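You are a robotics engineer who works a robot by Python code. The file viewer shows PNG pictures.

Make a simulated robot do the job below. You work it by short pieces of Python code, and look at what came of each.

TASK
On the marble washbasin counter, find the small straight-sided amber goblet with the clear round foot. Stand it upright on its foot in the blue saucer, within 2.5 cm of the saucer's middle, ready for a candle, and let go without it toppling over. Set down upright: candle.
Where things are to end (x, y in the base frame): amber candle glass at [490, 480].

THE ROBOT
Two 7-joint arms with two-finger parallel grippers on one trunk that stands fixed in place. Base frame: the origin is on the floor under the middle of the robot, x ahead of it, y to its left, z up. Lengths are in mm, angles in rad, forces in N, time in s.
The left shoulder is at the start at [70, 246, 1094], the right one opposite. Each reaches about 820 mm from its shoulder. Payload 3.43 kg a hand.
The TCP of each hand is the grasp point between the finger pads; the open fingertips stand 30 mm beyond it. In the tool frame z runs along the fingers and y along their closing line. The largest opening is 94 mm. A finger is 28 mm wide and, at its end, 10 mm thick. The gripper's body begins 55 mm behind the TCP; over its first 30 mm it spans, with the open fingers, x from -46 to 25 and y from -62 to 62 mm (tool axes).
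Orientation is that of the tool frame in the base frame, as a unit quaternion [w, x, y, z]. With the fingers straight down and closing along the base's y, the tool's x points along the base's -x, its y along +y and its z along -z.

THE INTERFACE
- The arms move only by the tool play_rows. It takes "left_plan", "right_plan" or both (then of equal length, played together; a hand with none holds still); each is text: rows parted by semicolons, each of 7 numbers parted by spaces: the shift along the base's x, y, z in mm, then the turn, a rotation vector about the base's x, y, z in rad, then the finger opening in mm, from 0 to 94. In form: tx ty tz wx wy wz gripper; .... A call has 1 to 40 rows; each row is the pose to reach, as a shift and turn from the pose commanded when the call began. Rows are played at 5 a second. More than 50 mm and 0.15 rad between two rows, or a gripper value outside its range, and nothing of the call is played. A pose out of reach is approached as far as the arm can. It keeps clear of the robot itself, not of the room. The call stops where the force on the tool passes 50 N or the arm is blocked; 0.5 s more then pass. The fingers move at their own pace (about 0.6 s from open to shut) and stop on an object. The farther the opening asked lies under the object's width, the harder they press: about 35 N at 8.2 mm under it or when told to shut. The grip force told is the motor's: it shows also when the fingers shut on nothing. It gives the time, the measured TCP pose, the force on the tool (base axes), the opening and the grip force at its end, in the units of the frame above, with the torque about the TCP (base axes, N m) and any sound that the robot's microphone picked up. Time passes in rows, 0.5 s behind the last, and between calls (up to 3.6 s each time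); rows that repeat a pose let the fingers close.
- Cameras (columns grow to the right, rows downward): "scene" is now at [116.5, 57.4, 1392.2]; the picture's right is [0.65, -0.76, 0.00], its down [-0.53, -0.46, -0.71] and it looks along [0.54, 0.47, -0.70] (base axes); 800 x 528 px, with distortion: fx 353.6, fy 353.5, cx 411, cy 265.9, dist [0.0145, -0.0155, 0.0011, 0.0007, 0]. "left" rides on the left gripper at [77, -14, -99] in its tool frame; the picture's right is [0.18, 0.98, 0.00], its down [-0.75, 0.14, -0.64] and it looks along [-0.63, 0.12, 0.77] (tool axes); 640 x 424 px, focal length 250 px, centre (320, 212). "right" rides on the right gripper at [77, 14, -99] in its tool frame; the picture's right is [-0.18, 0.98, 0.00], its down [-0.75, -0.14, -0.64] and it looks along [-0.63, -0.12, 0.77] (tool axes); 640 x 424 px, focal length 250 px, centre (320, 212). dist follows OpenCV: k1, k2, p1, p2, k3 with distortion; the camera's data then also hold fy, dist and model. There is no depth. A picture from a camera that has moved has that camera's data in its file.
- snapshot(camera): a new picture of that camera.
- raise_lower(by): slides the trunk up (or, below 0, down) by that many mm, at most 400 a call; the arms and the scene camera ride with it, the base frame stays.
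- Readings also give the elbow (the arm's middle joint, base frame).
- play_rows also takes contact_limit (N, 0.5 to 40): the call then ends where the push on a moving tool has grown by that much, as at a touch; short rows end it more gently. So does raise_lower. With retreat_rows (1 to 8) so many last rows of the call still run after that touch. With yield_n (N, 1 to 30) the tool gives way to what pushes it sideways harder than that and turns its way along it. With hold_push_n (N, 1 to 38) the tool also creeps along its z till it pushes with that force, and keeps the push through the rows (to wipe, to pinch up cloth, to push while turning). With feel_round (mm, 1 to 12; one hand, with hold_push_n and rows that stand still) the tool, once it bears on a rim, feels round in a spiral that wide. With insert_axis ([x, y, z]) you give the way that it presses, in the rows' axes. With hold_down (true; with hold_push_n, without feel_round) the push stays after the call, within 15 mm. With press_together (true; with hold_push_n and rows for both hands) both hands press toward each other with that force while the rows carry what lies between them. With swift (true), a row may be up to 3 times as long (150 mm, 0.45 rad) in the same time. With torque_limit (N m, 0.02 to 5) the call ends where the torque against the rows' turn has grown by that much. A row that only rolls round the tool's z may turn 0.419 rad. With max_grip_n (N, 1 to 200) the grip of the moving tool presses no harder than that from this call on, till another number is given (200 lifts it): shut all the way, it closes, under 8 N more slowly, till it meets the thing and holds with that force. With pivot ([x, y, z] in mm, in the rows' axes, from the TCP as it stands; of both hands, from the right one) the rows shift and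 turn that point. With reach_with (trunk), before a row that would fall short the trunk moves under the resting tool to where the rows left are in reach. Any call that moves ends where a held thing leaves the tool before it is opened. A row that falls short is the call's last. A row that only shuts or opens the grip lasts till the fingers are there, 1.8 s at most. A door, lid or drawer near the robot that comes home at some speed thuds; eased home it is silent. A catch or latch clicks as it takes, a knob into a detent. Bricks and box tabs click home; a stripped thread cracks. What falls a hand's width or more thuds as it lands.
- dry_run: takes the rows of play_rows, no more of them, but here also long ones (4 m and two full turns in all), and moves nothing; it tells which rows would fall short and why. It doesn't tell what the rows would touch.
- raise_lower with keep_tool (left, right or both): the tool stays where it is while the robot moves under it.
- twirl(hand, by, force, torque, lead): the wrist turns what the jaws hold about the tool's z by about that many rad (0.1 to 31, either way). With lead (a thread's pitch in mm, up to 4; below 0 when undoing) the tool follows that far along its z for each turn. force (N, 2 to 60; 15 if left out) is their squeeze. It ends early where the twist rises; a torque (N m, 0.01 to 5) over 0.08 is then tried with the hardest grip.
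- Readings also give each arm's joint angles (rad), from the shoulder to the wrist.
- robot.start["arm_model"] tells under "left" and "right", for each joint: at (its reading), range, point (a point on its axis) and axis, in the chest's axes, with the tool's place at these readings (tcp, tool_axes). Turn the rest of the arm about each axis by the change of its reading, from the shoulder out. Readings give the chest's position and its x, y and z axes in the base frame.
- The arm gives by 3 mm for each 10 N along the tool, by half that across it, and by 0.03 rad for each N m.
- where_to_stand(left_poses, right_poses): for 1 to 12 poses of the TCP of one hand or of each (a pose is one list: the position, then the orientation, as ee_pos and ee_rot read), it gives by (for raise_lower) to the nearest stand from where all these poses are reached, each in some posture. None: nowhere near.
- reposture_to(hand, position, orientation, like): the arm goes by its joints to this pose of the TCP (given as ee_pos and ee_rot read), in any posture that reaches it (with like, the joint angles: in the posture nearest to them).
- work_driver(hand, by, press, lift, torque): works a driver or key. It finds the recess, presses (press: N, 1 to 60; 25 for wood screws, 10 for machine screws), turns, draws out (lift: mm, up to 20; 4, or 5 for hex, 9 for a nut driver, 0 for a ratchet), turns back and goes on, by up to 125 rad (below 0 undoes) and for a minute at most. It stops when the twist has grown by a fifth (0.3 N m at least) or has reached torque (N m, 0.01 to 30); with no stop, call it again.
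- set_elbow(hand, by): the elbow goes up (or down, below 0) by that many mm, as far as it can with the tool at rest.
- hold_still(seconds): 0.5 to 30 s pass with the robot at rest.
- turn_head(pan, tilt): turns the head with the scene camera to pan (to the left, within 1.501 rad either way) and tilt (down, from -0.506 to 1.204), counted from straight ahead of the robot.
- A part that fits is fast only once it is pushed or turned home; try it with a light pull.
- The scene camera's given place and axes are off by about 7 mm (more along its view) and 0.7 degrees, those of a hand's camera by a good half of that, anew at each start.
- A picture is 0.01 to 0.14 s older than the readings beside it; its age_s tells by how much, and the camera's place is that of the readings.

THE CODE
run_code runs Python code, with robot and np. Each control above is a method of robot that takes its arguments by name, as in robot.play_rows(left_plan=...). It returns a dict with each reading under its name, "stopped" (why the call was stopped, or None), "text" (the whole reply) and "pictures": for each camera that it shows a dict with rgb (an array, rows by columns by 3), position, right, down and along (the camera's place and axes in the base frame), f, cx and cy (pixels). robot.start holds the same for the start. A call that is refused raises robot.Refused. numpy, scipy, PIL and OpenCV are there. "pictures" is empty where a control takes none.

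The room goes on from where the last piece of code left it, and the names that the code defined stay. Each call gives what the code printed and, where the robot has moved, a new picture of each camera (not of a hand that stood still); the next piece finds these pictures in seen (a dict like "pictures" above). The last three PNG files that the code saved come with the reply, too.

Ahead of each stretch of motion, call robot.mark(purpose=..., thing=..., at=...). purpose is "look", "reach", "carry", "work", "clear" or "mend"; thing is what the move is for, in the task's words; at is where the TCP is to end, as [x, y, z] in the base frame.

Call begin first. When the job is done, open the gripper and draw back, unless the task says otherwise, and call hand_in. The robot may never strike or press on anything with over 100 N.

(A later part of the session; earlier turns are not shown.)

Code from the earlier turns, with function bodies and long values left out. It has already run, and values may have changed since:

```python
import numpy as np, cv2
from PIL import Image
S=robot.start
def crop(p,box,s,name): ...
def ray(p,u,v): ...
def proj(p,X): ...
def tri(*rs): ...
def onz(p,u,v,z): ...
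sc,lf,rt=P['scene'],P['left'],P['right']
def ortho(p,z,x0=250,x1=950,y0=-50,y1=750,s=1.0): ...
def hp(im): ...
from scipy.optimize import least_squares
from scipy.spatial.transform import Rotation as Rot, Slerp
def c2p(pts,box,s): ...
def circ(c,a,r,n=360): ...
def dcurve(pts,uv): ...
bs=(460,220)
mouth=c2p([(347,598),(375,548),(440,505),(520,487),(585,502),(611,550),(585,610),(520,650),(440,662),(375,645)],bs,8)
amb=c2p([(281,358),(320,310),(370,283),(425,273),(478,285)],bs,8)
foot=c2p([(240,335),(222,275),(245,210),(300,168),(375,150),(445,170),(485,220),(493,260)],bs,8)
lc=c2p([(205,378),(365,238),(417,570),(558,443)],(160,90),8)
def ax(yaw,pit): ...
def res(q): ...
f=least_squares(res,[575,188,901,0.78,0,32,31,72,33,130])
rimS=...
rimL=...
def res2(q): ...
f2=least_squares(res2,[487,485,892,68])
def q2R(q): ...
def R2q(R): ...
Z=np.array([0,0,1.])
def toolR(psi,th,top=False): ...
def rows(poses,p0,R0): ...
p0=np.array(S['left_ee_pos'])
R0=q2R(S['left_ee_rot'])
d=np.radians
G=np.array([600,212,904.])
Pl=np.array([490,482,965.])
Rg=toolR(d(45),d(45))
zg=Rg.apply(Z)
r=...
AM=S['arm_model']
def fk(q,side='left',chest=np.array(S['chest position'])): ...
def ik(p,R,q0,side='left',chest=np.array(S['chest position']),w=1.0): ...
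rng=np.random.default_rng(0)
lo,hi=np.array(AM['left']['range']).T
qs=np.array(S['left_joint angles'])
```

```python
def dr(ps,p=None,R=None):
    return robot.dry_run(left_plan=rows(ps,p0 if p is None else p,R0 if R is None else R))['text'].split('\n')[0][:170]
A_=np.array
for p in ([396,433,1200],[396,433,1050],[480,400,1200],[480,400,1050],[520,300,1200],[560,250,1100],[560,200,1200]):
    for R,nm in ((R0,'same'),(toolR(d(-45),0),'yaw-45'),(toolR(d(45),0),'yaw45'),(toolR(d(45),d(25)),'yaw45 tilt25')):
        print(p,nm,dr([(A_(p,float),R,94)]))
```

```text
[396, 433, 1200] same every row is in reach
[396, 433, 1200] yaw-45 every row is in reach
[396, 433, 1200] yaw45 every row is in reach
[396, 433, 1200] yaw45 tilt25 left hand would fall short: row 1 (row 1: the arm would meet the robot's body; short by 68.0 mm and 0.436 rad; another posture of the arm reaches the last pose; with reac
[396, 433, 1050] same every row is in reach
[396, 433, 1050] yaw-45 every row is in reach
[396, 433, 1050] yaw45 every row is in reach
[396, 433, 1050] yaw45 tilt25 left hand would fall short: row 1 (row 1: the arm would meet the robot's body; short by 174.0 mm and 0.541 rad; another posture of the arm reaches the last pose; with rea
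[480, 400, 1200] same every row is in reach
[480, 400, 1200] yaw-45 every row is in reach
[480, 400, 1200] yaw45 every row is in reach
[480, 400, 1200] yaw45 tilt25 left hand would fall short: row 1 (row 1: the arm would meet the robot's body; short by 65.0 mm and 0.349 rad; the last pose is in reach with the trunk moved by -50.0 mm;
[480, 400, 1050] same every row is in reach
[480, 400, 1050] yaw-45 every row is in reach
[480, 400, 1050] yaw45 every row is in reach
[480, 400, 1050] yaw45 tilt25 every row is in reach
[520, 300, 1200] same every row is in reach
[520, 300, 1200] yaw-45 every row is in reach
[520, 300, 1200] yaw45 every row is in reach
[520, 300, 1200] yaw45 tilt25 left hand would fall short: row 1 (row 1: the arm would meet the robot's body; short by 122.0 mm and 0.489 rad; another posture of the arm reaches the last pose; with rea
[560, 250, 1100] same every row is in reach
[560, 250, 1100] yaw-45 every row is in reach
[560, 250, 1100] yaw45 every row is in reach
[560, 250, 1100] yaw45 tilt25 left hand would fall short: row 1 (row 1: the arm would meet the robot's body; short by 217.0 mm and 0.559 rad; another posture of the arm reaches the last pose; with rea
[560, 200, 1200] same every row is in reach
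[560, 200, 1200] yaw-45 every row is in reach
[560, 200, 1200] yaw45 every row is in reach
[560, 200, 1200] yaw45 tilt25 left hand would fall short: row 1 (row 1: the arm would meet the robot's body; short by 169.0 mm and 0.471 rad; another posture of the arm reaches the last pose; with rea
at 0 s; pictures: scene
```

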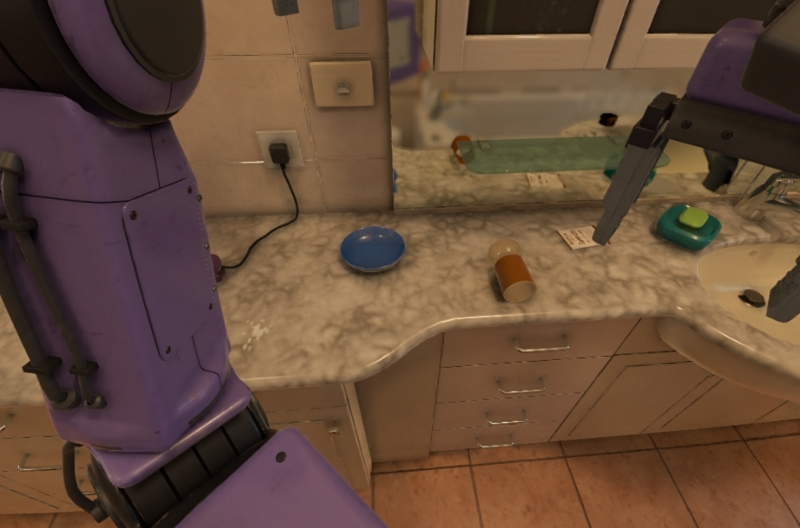

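```python
for th in (45,40,35):
  Rg=toolR(d(45),d(th));zg=Rg.apply(Z)
  for W in ([550,220,1060],[540,260,1060]):
    pre=[(A_(W,float),toolR(d(45),0),94),(G-zg*80,Rg,94),(G,Rg,94)]
    print(th,W,dr(pre))
  for psf in (-45,-20,0,20):
    Rf=toolR(d(psf),d(90-th),True)
    sl=Slerp([0,1],Rot.concatenate([Rg,Rf]))
    ps=pre+[(G+[-10,0,70],Rg,94),((G+Pl)/2+[-10,-10,80],sl(0.5),94),(Pl+[0,0,50],Rf,94),(Pl,Rf,94),(Pl-Rf.apply(Z)*110,Rf,94)]
    print('   ',psf,dr(ps))
```

```text
45 [550, 220, 1060] left hand would fall short: row 2 (row 2: the arm would meet the robot's body; short by 81.0 mm and 0.593 rad; another posture of the arm reaches the last pose; with reac
45 [540, 260, 1060] left hand would fall short: row 2 (row 2: the arm would meet the robot's body; short by 99.0 mm and 0.593 rad; another posture of the arm reaches the last pose; with reac
    -45 left hand would fall short: row 2 (row 2: the arm would meet the robot's body; short by 99.0 mm and 0.593 rad; another posture of the arm reaches the last pose; with reac
    -20 left hand would fall short: row 2 (row 2: the arm would meet the robot's body; short by 99.0 mm and 0.593 rad; another posture of the arm reaches the last pose; with reac
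    0 left hand would fall short: row 2 (row 2: the arm would meet the robot's body; short by 99.0 mm and 0.593 rad; another posture of the arm reaches the last pose; with reac
    20 left hand would fall short: row 2 (row 2: the arm would meet the robot's body; short by 99.0 mm and 0.593 rad; another posture of the arm reaches the last pose; with reac
40 [550, 220, 1060] left hand would fall short: row 2 (row 2: the arm would meet the robot's body; short by 73.0 mm and 0.506 rad; another posture of the arm reaches the last pose; with reac
40 [540, 260, 1060] left hand would fall short: row 2 (row 2: the arm would meet the robot's body; short by 83.0 mm and 0.471 rad; another posture of the arm reaches the last pose; with reac
    -45 left hand would fall short: row 2 (row 2: the arm would meet the robot's body; short by 83.0 mm and 0.471 rad; another posture of the arm reaches the last pose; with reac
    -20 left hand would fall short: row 2 (row 2: the arm would meet the robot's body; short by 83.0 mm and 0.471 rad; another posture of the arm reaches the last pose; with reac
    0 left hand would fall short: row 2 (row 2: the arm would meet the robot's body; short by 83.0 mm and 0.471 rad; another posture of the arm reaches the last pose; with reac
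    20 left hand would fall short: row 2 (row 2: the arm would meet the robot's body; short by 83.0 mm and 0.471 rad; another posture of the arm reaches the last pose; with reac
35 [550, 220, 1060] left hand would fall short: row 2 (row 2: the arm would meet the robot's body; short by 67.0 mm and 0.419 rad; another posture of the arm reaches the last pose; with reac
35 [540, 260, 1060] left hand would fall short: row 2 (row 2: the arm would meet the robot's body; short by 84.0 mm and 0.436 rad; another posture of the arm reaches the last pose; with reac
    -45 left hand would fall short: row 2 (row 2: the arm would meet the robot's body; short by 84.0 mm and 0.436 rad; another posture of the arm reaches the last pose; with reac
    -20 left hand would fall short: row 2 (row 2: the arm would meet the robot's body; short by 84.0 mm and 0.436 rad; another posture of the arm reaches the last pose; with reac
    0 left hand would fall short: row 2 (row 2: the arm would meet the robot's body; short by 84.0 mm and 0.436 rad; another posture of the arm reaches the last pose; with reac
    20 left hand would fall short: row 2, 8 (row 2: the arm would meet the robot's body; short by 84.0 mm and 0.436 rad; the last pose is in reach with the trunk moved by -50.0
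at 0 s; pictures: scene
```

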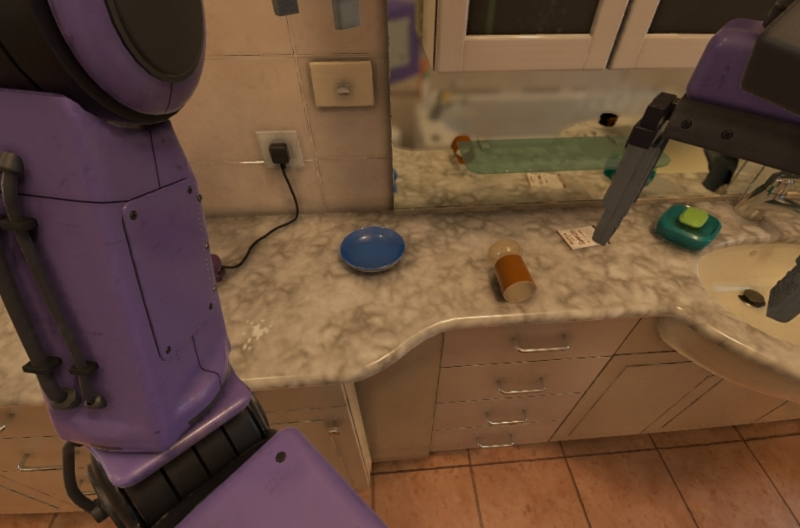

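```python
pr0=np.array(S['right_ee_pos']);Rr0=q2R(S['right_ee_rot'])
th=45;Rg=toolR(d(45),d(th));zg=Rg.apply(Z)
pre=[(A_([550,220,1060.]),toolR(d(45),0),94),(G-zg*80,Rg,94),(G,Rg,94)]
print('with right away',robot.dry_run(left_plan=rows(pre,p0,R0),right_plan=rows([(pr0+[0,-200,0],Rr0,94)]*3,pr0,Rr0))['text'])
for th in (45,40,35,30):
    Rg=toolR(d(45),d(th))
    for off in ([0,0,80],[-15,-15,70],[0,0,50],[-25,-25,40]):
        pre=[(A_([570,230,1060.]),toolR(d(45),0),94),(G+off,Rg,94),(G,Rg,94)]
        print(th,off,dr(pre))
```

```text
with right away left hand would fall short: row 2 (row 2: the arm would meet the robot's body; short by 81.0 mm and 0.593 rad; another posture of the arm reaches the last pose; with reach_with the robot looks for a place from which the rows are in reach)
right hand would fall short: row 1, 2, 3 (row 1: joint 7 at its end (1 is at the shoulder); short by 41.0 mm and 0.017 rad; another posture of the arm reaches the last pose; with reach_with the robot looks for a place from which the rows are in reach)
45 [0, 0, 80] left hand would fall short: row 2 (row 2: the arm would meet the robot's body; short by 61.0 mm and 0.593 rad; another posture of the arm reaches the last pose; with reac
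45 [-15, -15, 70] left hand would fall short: row 2 (row 2: the arm would meet the robot's body; short by 70.0 mm and 0.611 rad; another posture of the arm reaches the last pose; with reac
45 [0, 0, 50] left hand would fall short: row 2 (row 2: the arm would meet the robot's body; short by 82.0 mm and 0.593 rad; another posture of the arm reaches the last pose; with reac
45 [-25, -25, 40] left hand would fall short: row 2 (row 2: the arm would meet the robot's body; short by 99.0 mm and 0.646 rad; another posture of the arm reaches the last pose; with reac
40 [0, 0, 80] left hand would fall short: row 2 (row 2: the arm would meet the robot's body; short by 58.0 mm and 0.506 rad; another posture of the arm reaches the last pose; with reac
40 [-15, -15, 70] left hand would fall short: row 2 (row 2: the arm would meet the robot's body; short by 71.0 mm and 0.541 rad; another posture of the arm reaches the last pose; with reac
40 [0, 0, 50] left hand would fall short: row 2 (row 2: the arm would meet the robot's body; short by 84.0 mm and 0.541 rad; another posture of the arm reaches the last pose; with reac
40 [-25, -25, 40] left hand would fall short: row 2 (row 2: the arm would meet the robot's body; short by 95.0 mm and 0.559 rad; another posture of the arm reaches the last pose; with reac
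35 [0, 0, 80] left hand would fall short: row 2 (row 2: the arm would meet the robot's body; short by 55.0 mm and 0.419 rad; another posture of the arm reaches the last pose; with reac
35 [-15, -15, 70] left hand would fall short: row 2 (row 2: the arm would meet the robot's body; short by 64.0 mm and 0.436 rad; another posture of the arm reaches the last pose; with reac
35 [0, 0, 50] left hand would fall short: row 2 (row 2: the arm would meet the robot's body; short by 75.0 mm and 0.436 rad; another posture of the arm reaches the last pose; with reac
35 [-25, -25, 40] left hand would fall short: row 2 (row 2: the arm would meet the robot's body; short by 92.0 mm and 0.471 rad; another posture of the arm reaches the last pose; with reac
30 [0, 0, 80] left hand would fall short: row 2 (row 2: the arm would meet the robot's body; short by 52.0 mm and 0.332 rad; another posture of the arm reaches the last pose; with reac
30 [-15, -15, 70] left hand would fall short: row 2 (row 2: the arm would meet the robot's body; short by 65.0 mm and 0.367 rad; another posture of the arm reaches the last pose; with reac
30 [0, 0, 50] left hand would fall short: row 2 (row 2: the arm would meet the robot's body; short by 54.0 mm and 0.262 rad; another posture of the arm reaches the last pose; with reac
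30 [-25, -25, 40] left hand would fall short: row 2 (row 2: the arm would meet the robot's body; short by 72.0 mm and 0.314 rad; another posture of the arm reaches the last pose; with reac
at 0 s; pictures: scene
```

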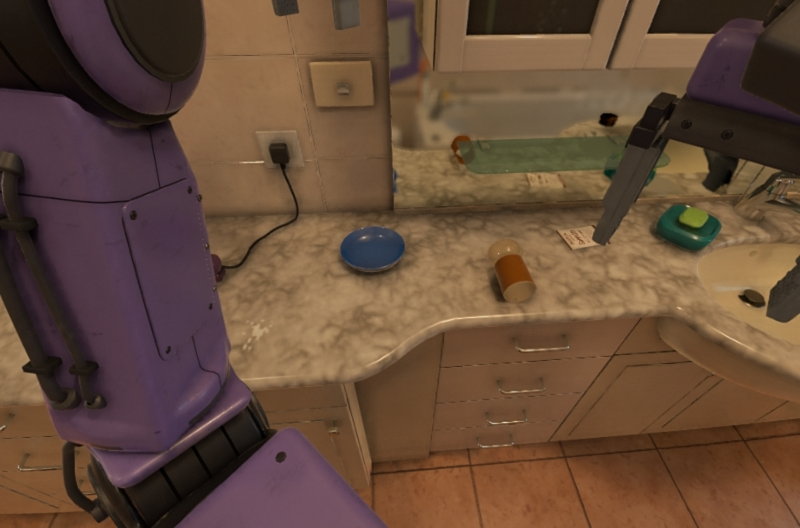

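```python
nw=np.array([0.72,0.695,0]);nw/=np.linalg.norm(nw);tw=np.cross(Z,nw)
def nz(p,u,v):
    o,dd=ray(p,u,v);return np.array([o@nw,o[2]]),np.array([dd@nw,dd[2]])
def x2(a,b):
    s=np.linalg.solve(np.stack([a[1],-b[1]],1),b[0]-a[0]);return a[0]+s[0]*a[1]
print('glass edge',x2(nz(sc,380+803/3,100/3),nz(lf,590/5,250+462/5)),x2(nz(sc,380+803/3,100/3),nz(lf,343/5,250+582/5)))
print('bottom',x2(nz(sc,380+690/3,207/3),nz(lf,675/5,250+322/5)))
print('corner',tri(ray(sc,380+803/3,100/3),ray(lf,590/5,250+462/5)))
o,dd=ray(sc,435,71)
for n in (660,680,700): print(n,o+dd*(n-o@nw)/(dd@nw))
def path(q0,q1,N=10):
    for s in np.linspace(0,1,N+1):
        P_,R_,pts,_=fk(q0+s*(q1-q0));cam=P_+R_@[77,-14,-99]
        print(round(s,1),'tcp',P_.round(0),'z',R_[:,2].round(2),'x',R_[:,0].round(2),'wr',pts[5].round(0),'el',pts[3].round(0),'n',round(P_@nw),round(pts[5]@nw),round(cam@nw))
Rpre=toolR(d(45),d(35));Ppre=G+[-45,-45,110]
q1,e=ik(Ppre,Rpre,np.array([2.3,0.3,0.55,1.8,-1.0,-1.6,2.3]));print(q1,e);path(qs,q1)
```

```text
glass edge [ 678.78  1279.872] [ 685.989 1278.413]
bottom [ 680.867 1234.468]
corner (array([ 771.313,  187.633, 1275.904]), [2.833224140763496, 2.833224140763621])
660 [ 546.056  384.619 1241.663]
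680 [ 562.074  396.821 1236.049]
700 [ 578.093  409.024 1230.435]
[ 2.449  0.321  0.755  1.768 -0.957 -1.5    2.357] 0.000555726519831625
0.0 tcp [ 397.  433. 1339.] z [ 0.  0. -1.] x [-1.  0. -0.] wr [ 397.  433. 1529.] el [ 148.  269. 1373.] n 586 586 521
0.1 tcp [ 423.  425. 1291.] z [-0.12  0.04 -0.99] x [-0.98 -0.19  0.12] wr [ 446.  419. 1480.] el [ 164.  275. 1367.] n 599 612 534
0.2 tcp [ 444.  415. 1244.] z [-0.23  0.1  -0.97] x [-0.92 -0.35  0.18] wr [ 487.  396. 1428.] el [ 180.  280. 1361.] n 608 626 541
0.3 tcp [ 462.  402. 1199.] z [-0.3   0.19 -0.94] x [-0.86 -0.48  0.18] wr [ 519.  366. 1377.] el [ 194.  284. 1354.] n 611 627 542
0.4 tcp [ 478.  386. 1158.] z [-0.33  0.29 -0.9 ] x [-0.81 -0.57  0.11] wr [ 540.  330. 1329.] el [ 207.  289. 1347.] n 612 618 537
0.5 tcp [ 493.  366. 1120.] z [-0.3   0.4  -0.87] x [-0.79 -0.61 -0.01] wr [ 551.  290. 1284.] el [ 219.  294. 1339.] n 609 598 525
0.6 tcp [ 508.  341. 1086.] z [-0.23  0.49 -0.84] x [-0.77 -0.62 -0.15] wr [ 552.  248. 1246.] el [ 231.  298. 1331.] n 602 569 509
0.7 tcp [ 523.  309. 1058.] z [-0.11  0.55 -0.83] x [-0.75 -0.59 -0.29] wr [ 544.  205. 1215.] el [ 241.  303. 1322.] n 591 533 489
0.8 tcp [ 537.  270. 1035.] z [ 0.05  0.56 -0.83] x [-0.71 -0.56 -0.42] wr [ 528.  163. 1192.] el [ 251.  308. 1314.] n 574 493 464
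0.9 tcp [ 549.  222. 1020.] z [ 0.23  0.52 -0.83] x [-0.65 -0.55 -0.52] wr [ 506.  124. 1177.] el [ 259.  313. 1305.] n 549 450 433
1.0 tcp [ 555.  167. 1014.] z [ 0.41  0.41 -0.82] x [-0.58 -0.58 -0.57] wr [ 478.   90. 1170.] el [ 267.  318. 1296.] n 515 406 396
at 0 s; pictures: none, as the robot has not moved
```

```python
Rg=toolR(d(45),d(45));zg=Rg.apply(Z)
for W in ([480,300,1040],[500,260,1020],[520,220,1000],[450,340,1020],[470,280,990],[540,200,1000]):
    for yw,tl in ((45,0),(45,15),(0,0)):
        pre=[(A_(W,float),toolR(d(yw),d(tl)),94),(G-zg*80,Rg,94),(G,Rg,94)]
        print(W,yw,tl,dr(pre)[:125])
```

```text
[480, 300, 1040] 45 0 left hand would fall short: row 2 (row 2: the arm would meet the robot's body; short by 123.0 mm and 0.593 rad; another postu
[480, 300, 1040] 45 15 left hand would fall short: row 1, 2, 3 (row 1: the arm would meet the robot's body; short by 200.0 mm and 0.489 rad; another
[480, 300, 1040] 0 0 left hand would fall short: row 2 (row 2: the arm would meet the robot's body; short by 123.0 mm and 0.785 rad; another postu
[500, 260, 1020] 45 0 left hand would fall short: row 2 (row 2: the arm would meet the robot's body; short by 89.0 mm and 0.593 rad; another postur
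[500, 260, 1020] 45 15 left hand would fall short: row 1, 2, 3 (row 1: the arm would meet the robot's body; short by 235.0 mm and 0.524 rad; another
[500, 260, 1020] 0 0 left hand would fall short: row 2 (row 2: the arm would meet the robot's body; short by 77.0 mm and 0.681 rad; another postur
[520, 220, 1000] 45 0 left hand would fall short: row 2 (row 2: the arm would meet the robot's body; short by 48.0 mm and 0.524 rad; another postur
[520, 220, 1000] 45 15 left hand would fall short: row 1, 2, 3 (row 1: the arm would meet the robot's body; short by 268.0 mm and 0.524 rad; another
[520, 220, 1000] 0 0 left hand would fall short: row 2 (row 2: the arm would meet the robot's body; short by 46.0 mm and 0.681 rad; another postur
[450, 340, 1020] 45 0 left hand would fall short: row 2 (row 2: the arm would meet the robot's body; short by 160.0 mm and 0.611 rad; another postu
[450, 340, 1020] 45 15 left hand would fall short: row 1, 2, 3 (row 1: the arm would meet the robot's body; short by 198.0 mm and 0.489 rad; another
[450, 340, 1020] 0 0 left hand would fall short: row 2 (row 2: the arm would meet the robot's body; short by 137.0 mm and 0.716 rad; another postu
[470, 280, 990] 45 0 left hand would fall short: row 2 (row 2: the arm would meet the robot's body; short by 105.0 mm and 0.593 rad; another postu
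[470, 280, 990] 45 15 left hand would fall short: row 1, 2, 3 (row 1: the arm would meet the robot's body; short by 262.0 mm and 0.541 rad; another
[470, 280, 990] 0 0 left hand would fall short: row 2 (row 2: the arm would meet the robot's body; short by 96.0 mm and 0.733 rad; another postur
[540, 200, 1000] 45 0 every row is in reach
[540, 200, 1000] 45 15 left hand would fall short: row 1, 2, 3 (row 1: the arm would meet the robot's body; short by 265.0 mm and 0.489 rad; another
[540, 200, 1000] 0 0 every row is in reach
at 0 s; pictures: scene
```

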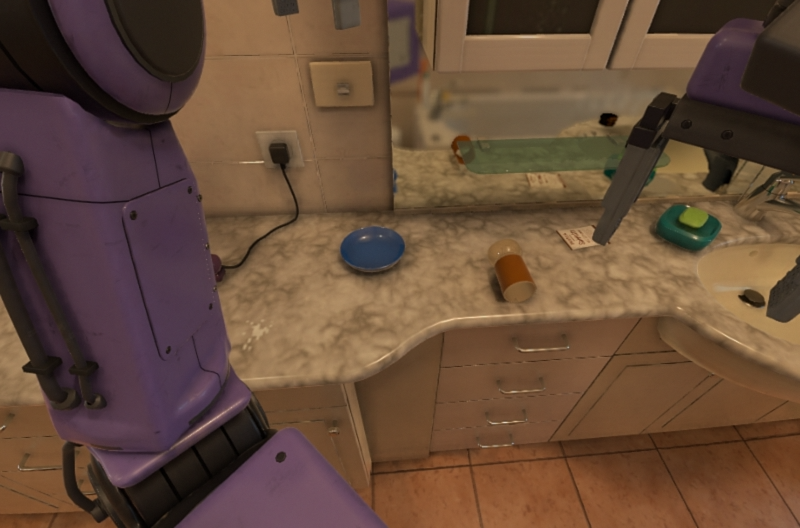

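```python
def interp(pa,Ra,pb,Rb,n,g,ease=False):
    sl=Slerp([0,1],Rot.concatenate([Ra,Rb]));out=[]
    for s in np.linspace(0,1,n+1)[1:]:
        if ease:s=min(1,s*s*(3-2*s))
        out.append((pa+s*(pb-pa),sl(s),g))
    return out
def track(ps,q,every=2):
    for i,(p,R,g) in enumerate(ps):
        q,e=ik(p,R,q)
        if i%every==every-1 or i==len(ps)-1:
            f_=fk(q);print(i,p.round(0),q.round(2),'el',f_[2][3].round(0),'wr',f_[2][5].round(0),round(e,1))
    return q
W=A_([545,195,1000.]);RW=toolR(d(45),0)
ps=interp(p0,R0,W,RW,16,94,True)+interp(W,RW,G-zg*80,Rg,8,94)+interp(G-zg*80,Rg,G,Rg,4,94)
track(ps,qs)
print(robot.dry_run(left_plan=rows(ps,p0,R0))['text'])
W2=A_([530,220,1040.])
ps=interp(p0,R0,W2,RW,16,94,True)+interp(W2,RW,G-zg*80,Rg,8,94)+interp(G-zg*80,Rg,G,Rg,4,94)
track(ps,qs)
print(robot.dry_run(left_plan=rows(ps,p0,R0))['text'])
```

```text
1 [ 403.  423. 1325.] [ 2.95 -0.03 -0.65  1.09  1.11 -2.48  0.41] el [ 148.  256. 1374.] wr [ 403.  423. 1515.] 0.0
3 [ 420.  396. 1287.] [ 2.94 -0.14 -0.67  1.26  1.05 -2.26  0.35] el [ 150.  225. 1372.] wr [ 420.  396. 1477.] 0.0
5 [ 443.  358. 1232.] [ 2.9  -0.27 -0.65  1.44  1.04 -2.05  0.36] el [ 161.  187. 1364.] wr [ 444.  358. 1422.] 0.0
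7 [ 471.  314. 1170.] [ 2.83 -0.39 -0.6   1.56  1.08 -1.86  0.43] el [ 177.  151. 1347.] wr [ 471.  314. 1360.] 0.0
9 [ 498.  270. 1108.] [ 2.79 -0.4  -0.44  1.62  1.   -1.64  0.6 ] el [ 189.  145. 1339.] wr [ 498.  270. 1298.] 0.0
11 [ 522.  232. 1053.] [ 2.71 -0.4  -0.32  1.61  0.94 -1.47  0.76] el [ 210.  142. 1327.] wr [ 522.  232. 1243.] 0.0
13 [ 539.  205. 1015.] [ 2.63 -0.4  -0.25  1.58  0.9  -1.37  0.89] el [ 228.  140. 1314.] wr [ 539.  205. 1205.] 0.0
15 [ 545.  195. 1000.] [ 2.59 -0.4  -0.23  1.56  0.89 -1.34  0.94] el [ 236.  139. 1308.] wr [ 545.  195. 1190.] 0.0
17 [549. 189. 990.] [ 2.67 -0.4  -0.09  1.66  0.6  -1.06  1.02] el [ 219.  136. 1318.] wr [ 523.  163. 1177.] 0.0
19 [552. 184. 980.] [ 2.71 -0.4   0.03  1.74  0.24 -0.83  1.24] el [ 210.  132. 1322.] wr [ 501.  132. 1156.] 0.0
21 [556. 178. 970.] [ 2.71 -0.4   0.14  1.8  -0.23 -0.71  1.63] el [ 208.  129. 1322.] wr [ 482.  103. 1128.] 0.0
23 [560. 172. 961.] [ 2.67 -0.4   0.24  1.83 -0.71 -0.76  2.13] el [ 216.  127. 1315.] wr [ 465.   77. 1095.] 0.0
25 [580. 192. 932.] [ 2.55 -0.4   0.15  1.78 -0.79 -0.69  2.16] el [ 243.  129. 1297.] wr [ 485.   97. 1067.] 0.0
27 [600. 212. 904.] [ 2.43 -0.4   0.07  1.71 -0.85 -0.63  2.17] el [ 267.  132. 1275.] wr [ 505.  117. 1038.] 0.0
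left hand would fall short: row 20 (row 20: the arm would meet the robot's body; short by 6.0 mm and 0.105 rad; another posture of the arm reaches the last pose; with reach_with the robot looks for a place from which the rows are in reach)
1 [ 402.  424. 1327.] [ 2.95 -0.02 -0.65  1.08  1.12 -2.49  0.42] el [ 148.  258. 1374.] wr [ 402.  424. 1517.] 0.0
3 [ 417.  400. 1293.] [ 2.94 -0.12 -0.67  1.24  1.06 -2.29  0.37] el [ 150.  229. 1373.] wr [ 417.  400. 1483.] 0.0
5 [ 439.  366. 1245.] [ 2.91 -0.24 -0.66  1.4   1.05 -2.09  0.38] el [ 159.  194. 1366.] wr [ 439.  366. 1435.] 0.0
7 [ 463.  327. 1190.] [ 2.85 -0.36 -0.62  1.53  1.08 -1.92  0.45] el [ 173.  160. 1352.] wr [ 463.  327. 1380.] 0.0
9 [ 488.  287. 1135.] [ 2.81 -0.4  -0.5   1.6   1.04 -1.73  0.59] el [ 184.  146. 1342.] wr [ 488.  287. 1325.] 0.0
11 [ 509.  253. 1087.] [ 2.76 -0.4  -0.38  1.62  0.98 -1.57  0.75] el [ 197.  143. 1334.] wr [ 509.  253. 1277.] 0.0
13 [ 524.  229. 1053.] [ 2.7  -0.4  -0.31  1.6   0.94 -1.48  0.86] el [ 211.  142. 1326.] wr [ 524.  229. 1243.] 0.0
15 [ 530.  220. 1040.] [ 2.68 -0.4  -0.29  1.59  0.93 -1.44  0.91] el [ 217.  141. 1322.] wr [ 530.  220. 1230.] 0.0
17 [ 538.  208. 1020.] [ 2.74 -0.4  -0.13  1.69  0.64 -1.12  0.97] el [ 202.  137. 1329.] wr [ 511.  182. 1207.] 0.0
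19 [ 545.  196. 1000.] [ 2.77 -0.4   0.01  1.77  0.29 -0.86  1.17] el [ 196.  133. 1330.] wr [ 494.  145. 1176.] 0.0
21 [552. 184. 980.] [ 2.74 -0.4   0.13  1.82 -0.19 -0.71  1.59] el [ 200.  129. 1326.] wr [ 478.  109. 1138.] 0.0
23 [560. 172. 961.] [ 2.67 -0.4   0.24  1.83 -0.71 -0.76  2.13] el [ 216.  127. 1315.] wr [ 465.   77. 1095.] 0.0
25 [580. 192. 932.] [ 2.55 -0.4   0.15  1.78 -0.79 -0.69  2.16] el [ 243.  129. 1297.] wr [ 485.   97. 1067.] 0.0
27 [600. 212. 904.] [ 2.43 -0.4   0.07  1.71 -0.85 -0.63  2.17] el [ 267.  132. 1275.] wr [ 505.  117. 1038.] 0.0
left hand would fall short: row 20 (row 20: the arm would meet the robot's body; short by 11.0 mm and 0.087 rad; another posture of the arm reaches the last pose; with reach_with the robot looks for a place from which the rows are in reach)
at 0 s; pictures: scene
```

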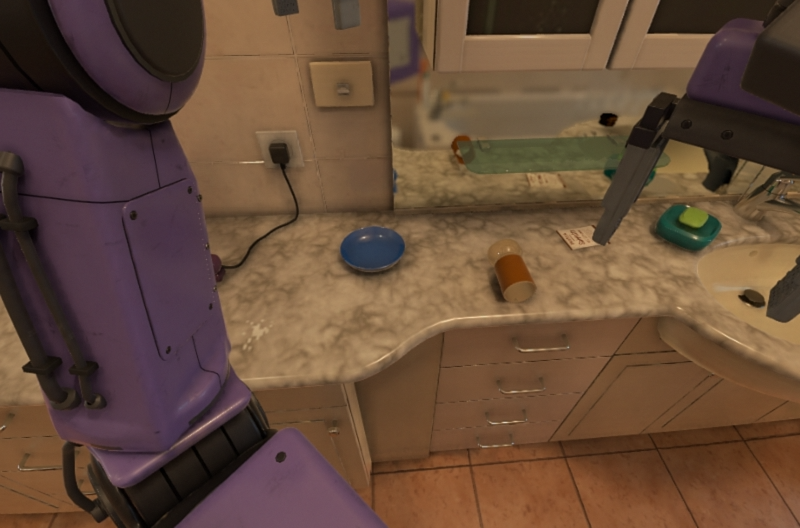

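```python
tc=A_([562,397,0])@tw
def dcab(X): return np.linalg.norm([max(0,680-X@nw),max(0,X@tw-tc),max(0,1235-X[2])])
def clear(q0,q1):
    m=1e9;mn=0;dev=0;Pa=fk(q0)[0];Pb=fk(q1)[0];u=(Pb-Pa)/np.linalg.norm(Pb-Pa)
    for s in np.linspace(0,1,31):
        P_,R_,pts,_=fk(q0+s*(q1-q0))
        for k in np.linspace(0,1.2,7):
            X=P_+k*(pts[5]-P_);m=min(m,dcab(X));mn=max(mn,X@nw)
        dev=max(dev,np.linalg.norm(np.cross(P_-Pa,u)))
    return round(m),round(mn),round(dev)
def ik_el(p,R,q0,ey):
    Rm=R.as_matrix()
    def r(q):
        P_,R_,pts,_=fk(q);return np.concatenate([P_-p,300*Rot.from_matrix(R_@Rm.T).as_rotvec(),[0.3*(pts[3][1]-ey)]])
    f=least_squares(r,q0,bounds=(lo,hi));return f.x,np.linalg.norm(f.fun)
for p,tl in (([555,167,1014],35),([540,180,1020],20),([520,180,1030],20),([500,220,1050],15),([480,260,1080],10)):
    for ey in (280,340,390):
        q1,e=ik_el(A_(p,float),toolR(d(45),d(tl)),A_([2.4,0.3,0.6,1.8,-0.7,-1.6,2.1]),ey)
        print(p,tl,ey,q1.round(2),round(e,1),clear(qs,q1))
```

```text
[555, 167, 1014] 35 280 [ 2.57  0.17  0.59  1.77 -0.85 -1.3   2.24] 0.0 (63, 619, 77)
[555, 167, 1014] 35 340 [ 2.35  0.41  0.88  1.77 -1.01 -1.64  2.43] 0.0 (41, 639, 97)
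[555, 167, 1014] 35 390 [ 1.76  0.6   1.57  1.77 -1.11 -2.35  2.72] 1.2 (25, 655, 108)
[540, 180, 1020] 20 280 [ 2.67  0.16  0.44  1.73 -0.46 -1.19  1.85] 0.0 (67, 617, 60)
[540, 180, 1020] 20 340 [ 2.52  0.39  0.69  1.73 -0.69 -1.43  2.09] 0.0 (45, 636, 79)
[540, 180, 1020] 20 390 [ 2.22  0.61  1.07  1.73 -0.85 -1.79  2.34] 0.0 (26, 654, 93)
[520, 180, 1030] 20 280 [ 2.75  0.16  0.43  1.81 -0.43 -1.18  1.85] 0.0 (73, 613, 58)
[520, 180, 1030] 20 340 [ 2.6   0.39  0.66  1.81 -0.65 -1.41  2.09] 0.0 (50, 633, 78)
[520, 180, 1030] 20 390 [ 2.35  0.6   0.98  1.81 -0.8  -1.73  2.33] 0.0 (29, 651, 93)
[500, 220, 1050] 15 280 [ 2.89  0.14  0.26  1.86 -0.2  -1.16  1.58] 0.0 (83, 610, 43)
[500, 220, 1050] 15 340 [ 2.8   0.37  0.44  1.86 -0.43 -1.32  1.83] 0.0 (62, 628, 62)
[500, 220, 1050] 15 390 [ 2.66  0.58  0.66  1.86 -0.59 -1.53  2.05] 0.0 (41, 646, 78)
[480, 260, 1080] 10 280 [ 2.97  0.16  0.14  1.83 -0.01 -1.28  1.4 ] 6.9 (90, 610, 33)
[480, 260, 1080] 10 340 [ 2.95  0.36  0.26  1.85 -0.21 -1.36  1.6 ] 0.0 (79, 623, 47)
[480, 260, 1080] 10 390 [ 2.87  0.56  0.44  1.85 -0.38 -1.52  1.81] 0.0 (61, 640, 63)
at 0 s; pictures: none, as the robot has not moved
```

```python
Plook=A_([550,164,1015.]);Rlook=toolR(d(45),d(25))
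W1=A_([465,300,1120.]);RW1=toolR(d(36),0)
ps=interp(p0,R0,W1,RW1,12,94,True)
t=dr(ps);print(t)
if t.startswith('every'):
    robot.mark(purpose='reach',thing='amber goblet',at=[600,212,904])
    r1=robot.play_rows(left_plan=rows(ps,p0,R0));print(r1['text'])
    qn=A_(r1['left_joint angles'])
    for ey in (260,300,340):
        q1,e=ik_el(Plook,Rlook,A_([2.4,0.3,0.6,1.8,-0.7,-1.6,2.1]),ey);print(ey,q1,e,clear(qn,q1))
```

```text
left hand would fall short: row 7 (row 7: the arm would meet the robot's body; short by 11.0 mm and 0.017 rad; another posture of the arm reaches the last pose; with reac
at 0 s; pictures: scene
```

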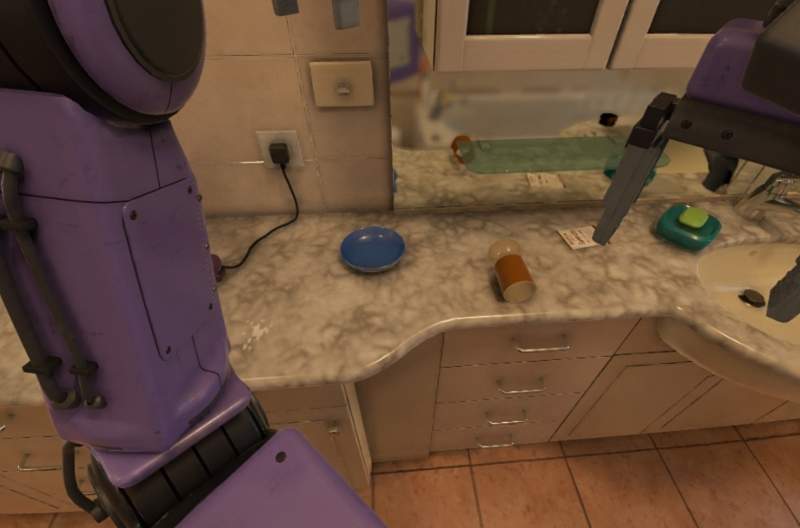

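```python
for W1 in ([430,390,1150],[440,370,1130],[460,350,1130],[490,310,1120],[450,370,1170]):
  for yw in (15,30):
    W1=A_(W1,float);RW1=toolR(d(yw),0)
    ps=interp(p0,R0,W1,RW1,10,94,True)
    q=qs
    for p,R,g in ps:q,e=ik(p,R,q)
    q1,e=ik_el(Plook,Rlook,A_([2.4,0.3,0.6,1.8,-0.7,-1.6,2.1]),300)
    print(W1,yw,dr(ps)[:110],fk(q)[2][3].round(0),clear(q,q1))
```

```text
[ 430.  390. 1150.] 15 every row is in reach [ 166.  183. 1361.] (91, 590, 77)
[ 430.  390. 1150.] 30 every row is in reach [ 173.  174. 1356.] (88, 593, 84)
[ 440.  370. 1130.] 15 every row is in reach [ 172.  171. 1356.] (99, 581, 78)
[ 440.  370. 1130.] 30 every row is in reach [ 179.  162. 1350.] (96, 584, 85)
[ 460.  350. 1130.] 15 every row is in reach [ 181.  165. 1350.] (99, 581, 81)
[ 460.  350. 1130.] 30 every row is in reach [ 187.  156. 1345.] (97, 583, 87)
[ 490.  310. 1120.] 15 every row is in reach [ 196.  151. 1338.] (107, 573, 85)
[ 490.  310. 1120.] 30 every row is in reach [ 197.  148. 1336.] (106, 574, 87)
[ 450.  370. 1170.] 15 every row is in reach [ 173.  180. 1358.] (89, 591, 80)
[ 450.  370. 1170.] 30 every row is in reach [ 179.  172. 1353.] (86, 594, 86)
at 0 s; pictures: scene
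```

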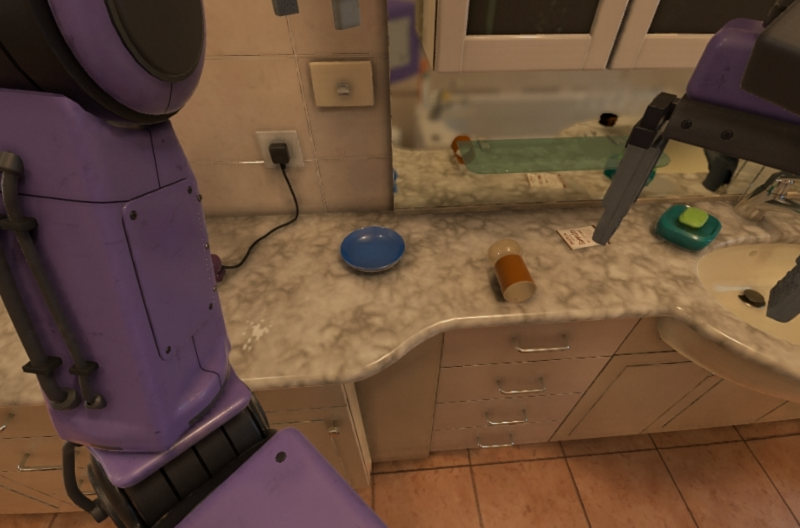

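```python
W1=A_([470,325,1095.]);RW1=toolR(d(20),0)
ps=interp(p0,R0,W1,RW1,11,94,True)
t=dr(ps);print(t)
if t.startswith('every'):
    robot.mark(purpose='reach',thing='amber goblet',at=[600,212,904])
    r1=robot.play_rows(left_plan=rows(ps,p0,R0));print(r1['text'])
    qn=A_(r1['left_joint angles'])
    for ey in (260,300,340):
        q1,e=ik_el(Plook,Rlook,A_([2.4,0.3,0.6,1.8,-0.7,-1.6,2.1]),ey);print(ey,q1,e,clear(qn,q1))
```

```text
every row is in reach
time_s: 2.8
left_ee_pos: [468.7, 324.9, 1093.7]
left_ee_rot: [0.0, -0.172, 0.985, -0.002]
left_force: [-0.6, -0.9, -0.2]
left_moment: [-0.02, -0.01, -0.02]
left_grip_width: 93.9
left_finger_force: 0.1
left_joint angles: [2.85, -0.284, -0.454, 1.737, 0.84, -1.517, 0.284]
left_elbow: [176.5, 177.4, 1353.5]
right_ee_pos: [358.2, 21.3, 1252.7]
right_ee_rot: [-0.001, -0.001, 1.0, 0.001]
right_force: [-0.1, -0.1, -0.4]
right_moment: [0.0, 0.0, 0.0]
right_grip_width: 93.7
right_finger_force: 0.1
right_joint angles: [2.536, 0.19, 1.461, 1.346, 1.628, 2.335, -2.77]
right_elbow: [235.7, -271.0, 1329.9]
left joints allow a turn about the tool's z of: [3.491, -0.175]
trunk travel left (down, up): [-674.0, 166.0]
chest position: [0.9, -0.0, 1093.1]
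chest axes: [[1.0, 0.0, -0.0001], [0.0, 1.0, 0.0], [0.0001, 0.0, 1.0]]
head pan, tilt: [0.712, 0.775]
260 [ 2.64   0.094  0.47   1.714 -0.539 -1.168  1.945] 4.133413086634446e-13 (116, 565, 48)
300 [ 2.547  0.245  0.618  1.714 -0.694 -1.325  2.099] 2.84712113409604e-13 (115, 565, 66)
340 [ 2.402  0.403  0.821  1.714 -0.828 -1.539  2.255] 2.702103926040383e-13 (113, 567, 88)
at 3 s; pictures: scene, left
```

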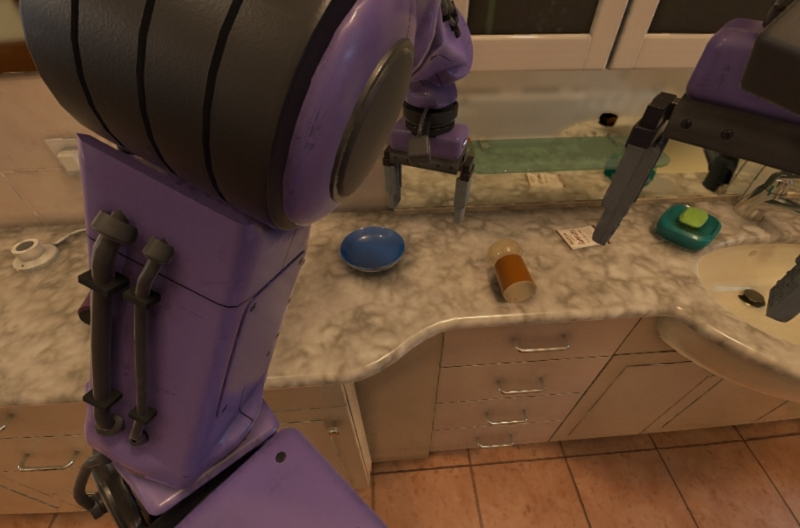

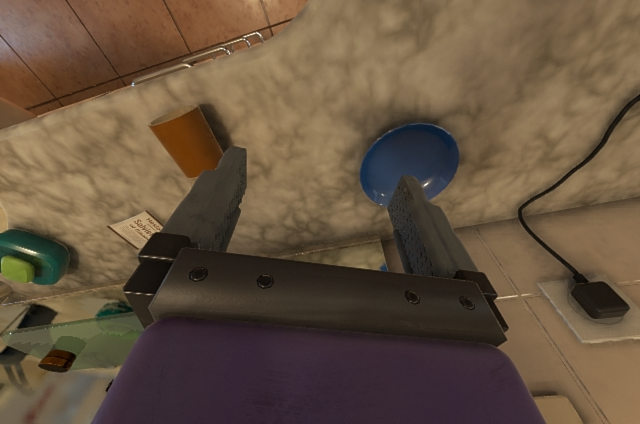

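```python
lf1=seen['left'];sc1=seen['scene']
pc=W1.copy();Rc=RW1
ps=[(pc,Rot.from_rotvec(Z*0.08*(i+1))*Rc,94) for i in range(40)]
print(robot.dry_run(left_plan=rows(ps,pc,Rc))['text'])
ps=[(pc,Rot.from_rotvec(-Z*0.1*(i+1))*Rc,94) for i in range(31)]
print(robot.dry_run(left_plan=rows(ps,pc,Rc))['text'])
crop(sc1,(340,0,520,230),5,'a.png')
```

```text
left hand would fall short: row 36, 37, 38, 39, 40 (row 36: the arm would meet the robot's body; short by 1.0 mm and 0.122 rad; another posture of the arm reaches the last pose; with reach_with the robot looks for a place from which the rows are in reach)
every row is in reach
at 3 s; pictures: scene, a.png
```

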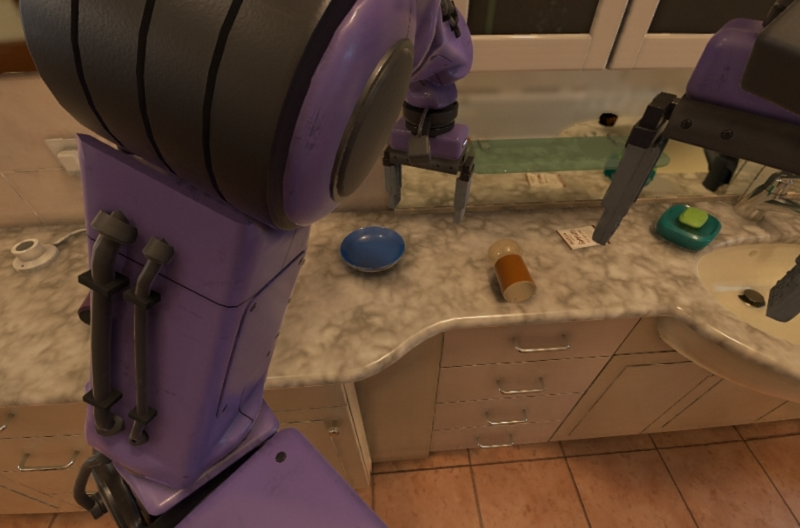

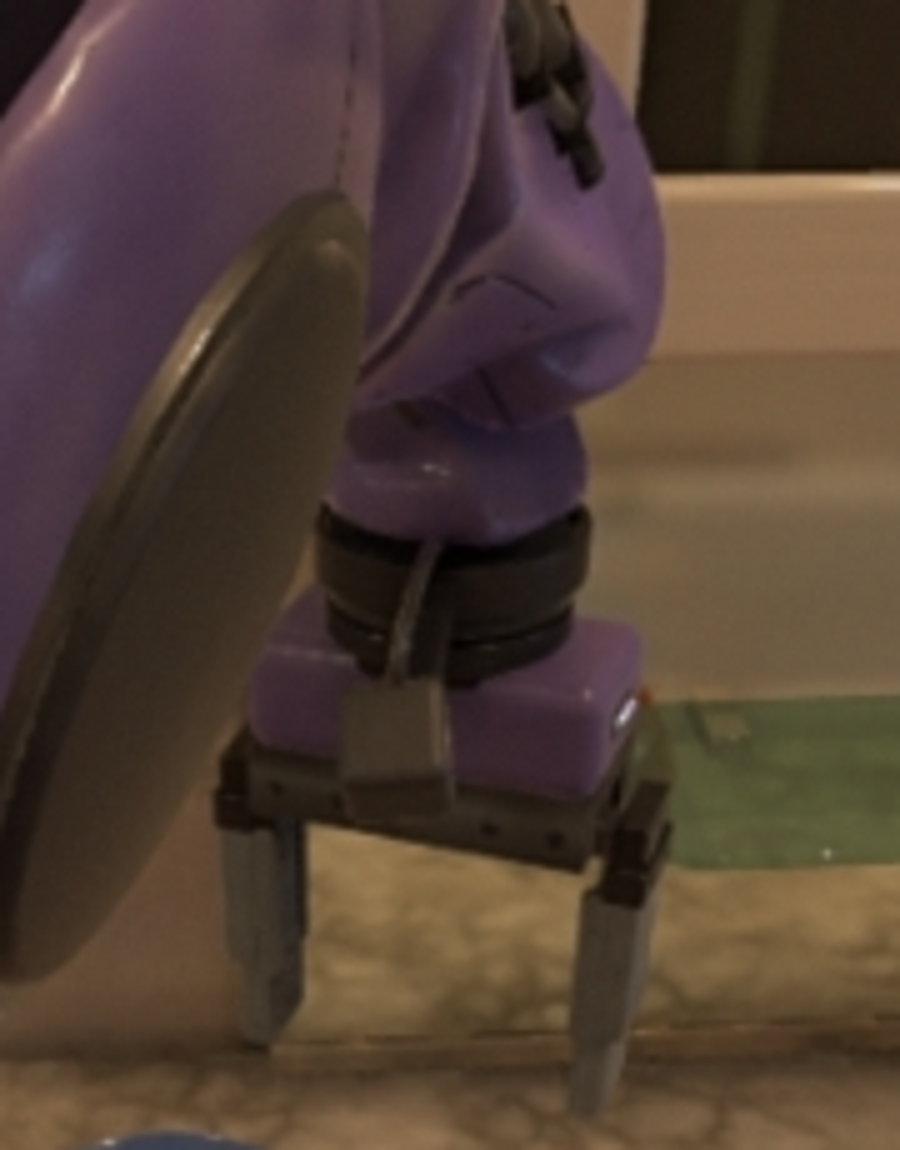

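```python
q1,e=ik_el(Plook,Rlook,A_([2.4,0.3,0.6,1.8,-0.7,-1.6,2.1]),300)
path(qn,q1,5)
r2=robot.reposture_to(hand='left',position=Plook.tolist(),orientation=[float(v) for v in R2q(Rlook)],like=q1.tolist());print(r2['text'])
```

```text
0.0 tcp [ 470.  325. 1094.] z [ 0. -0. -1.] x [-0.94 -0.34 -0.  ] wr [ 470.  326. 1284.] el [ 177.  178. 1355.] n 564 565 488
0.2 tcp [ 467.  307. 1044.] z [-0.17  0.12 -0.98] x [-0.89 -0.44  0.1 ] wr [ 498.  284. 1230.] el [ 197.  202. 1352.] n 549 556 475
0.4 tcp [ 473.  283. 1011.] z [-0.2   0.25 -0.95] x [-0.86 -0.5   0.05] wr [ 512.  236. 1191.] el [ 214.  226. 1346.] n 537 532 457
0.6 tcp [491. 252. 994.] z [-0.11  0.34 -0.93] x [-0.84 -0.53 -0.09] wr [ 513.  187. 1171.] el [ 229.  250. 1338.] n 528 499 436
0.8 tcp [518. 211. 993.] z [ 0.07  0.37 -0.93] x [-0.78 -0.56 -0.28] wr [ 506.  142. 1170.] el [ 241.  275. 1328.] n 520 462 416
1.0 tcp [ 550.  164. 1015.] z [ 0.3   0.3  -0.91] x [-0.64 -0.64 -0.42] wr [ 493.  107. 1187.] el [ 250.  300. 1316.] n 510 429 398
time_s: 5.2
left_ee_pos: [550.6, 163.5, 1015.8]
left_ee_rot: [0.201, -0.374, 0.902, 0.083]
left_force: [-0.3, 0.3, -0.8]
left_moment: [-0.02, -0.01, -0.01]
left_grip_width: 93.9
left_finger_force: 0.0
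left_joint angles: [2.564, 0.215, 0.59, 1.71, -0.668, -1.295, 2.073]
left_elbow: [247.2, 292.0, 1323.1]
right_ee_pos: [358.3, 21.4, 1252.6]
right_ee_rot: [-0.001, -0.001, 1.0, 0.0]
right_force: [-0.6, 0.7, -0.2]
right_moment: [0.01, 0.02, 0.01]
right_grip_width: 93.7
right_finger_force: 0.1
right_joint angles: [2.536, 0.19, 1.461, 1.346, 1.628, 2.337, -2.77]
right_elbow: [235.7, -271.0, 1329.9]
trunk travel left (down, up): [-674.0, 166.0]
chest position: [1.0, 0.1, 1093.1]
chest axes: [[1.0, 0.0, -0.0002], [0.0, 1.0, -0.0001], [0.0002, 0.0001, 1.0]]
head pan, tilt: [0.712, 0.775]
at 5 s; pictures: scene, left
```

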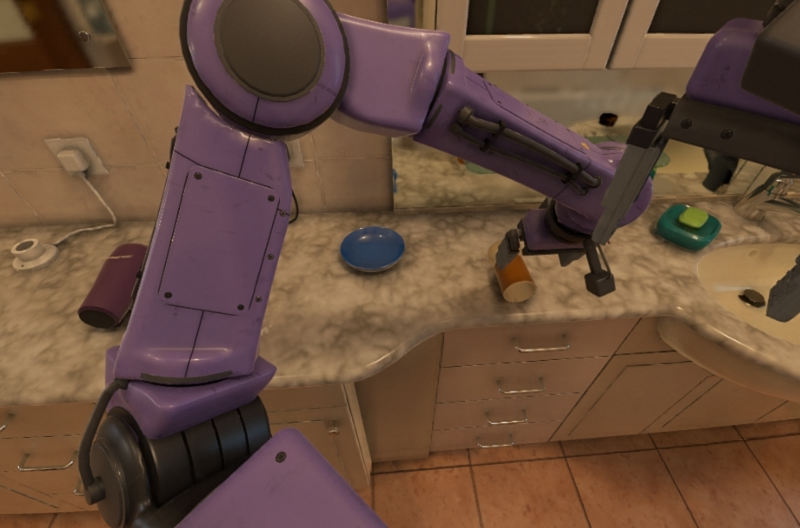

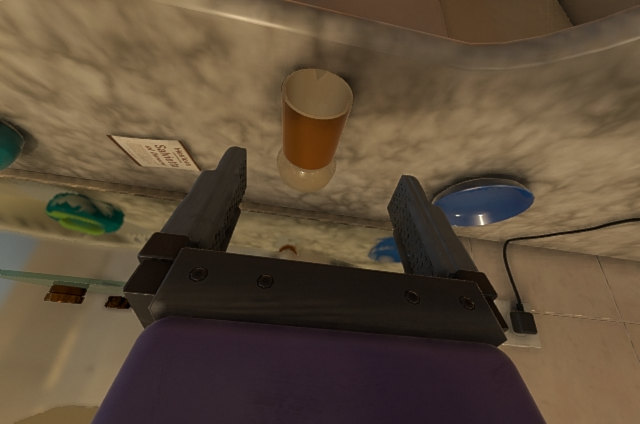

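```python
lf2=seen['left'];sc2=seen['scene']
def cropg(p,box,s,name,g=1.6):
    im=Image.fromarray(np.clip(p['rgb']*g,0,255).astype(np.uint8)).crop(box); im.resize((im.width*s,im.height*s),Image.BICUBIC).save(name)
cropg(lf2,(255,55,375,205),7,'a.png')
cropg(lf1,(135,90,245,200),8,'b.png')
cropg(lf2,(420,160,550,240),8,'c.png')
```

```text
at 5 s; pictures: a.png, b.png, c.png
```

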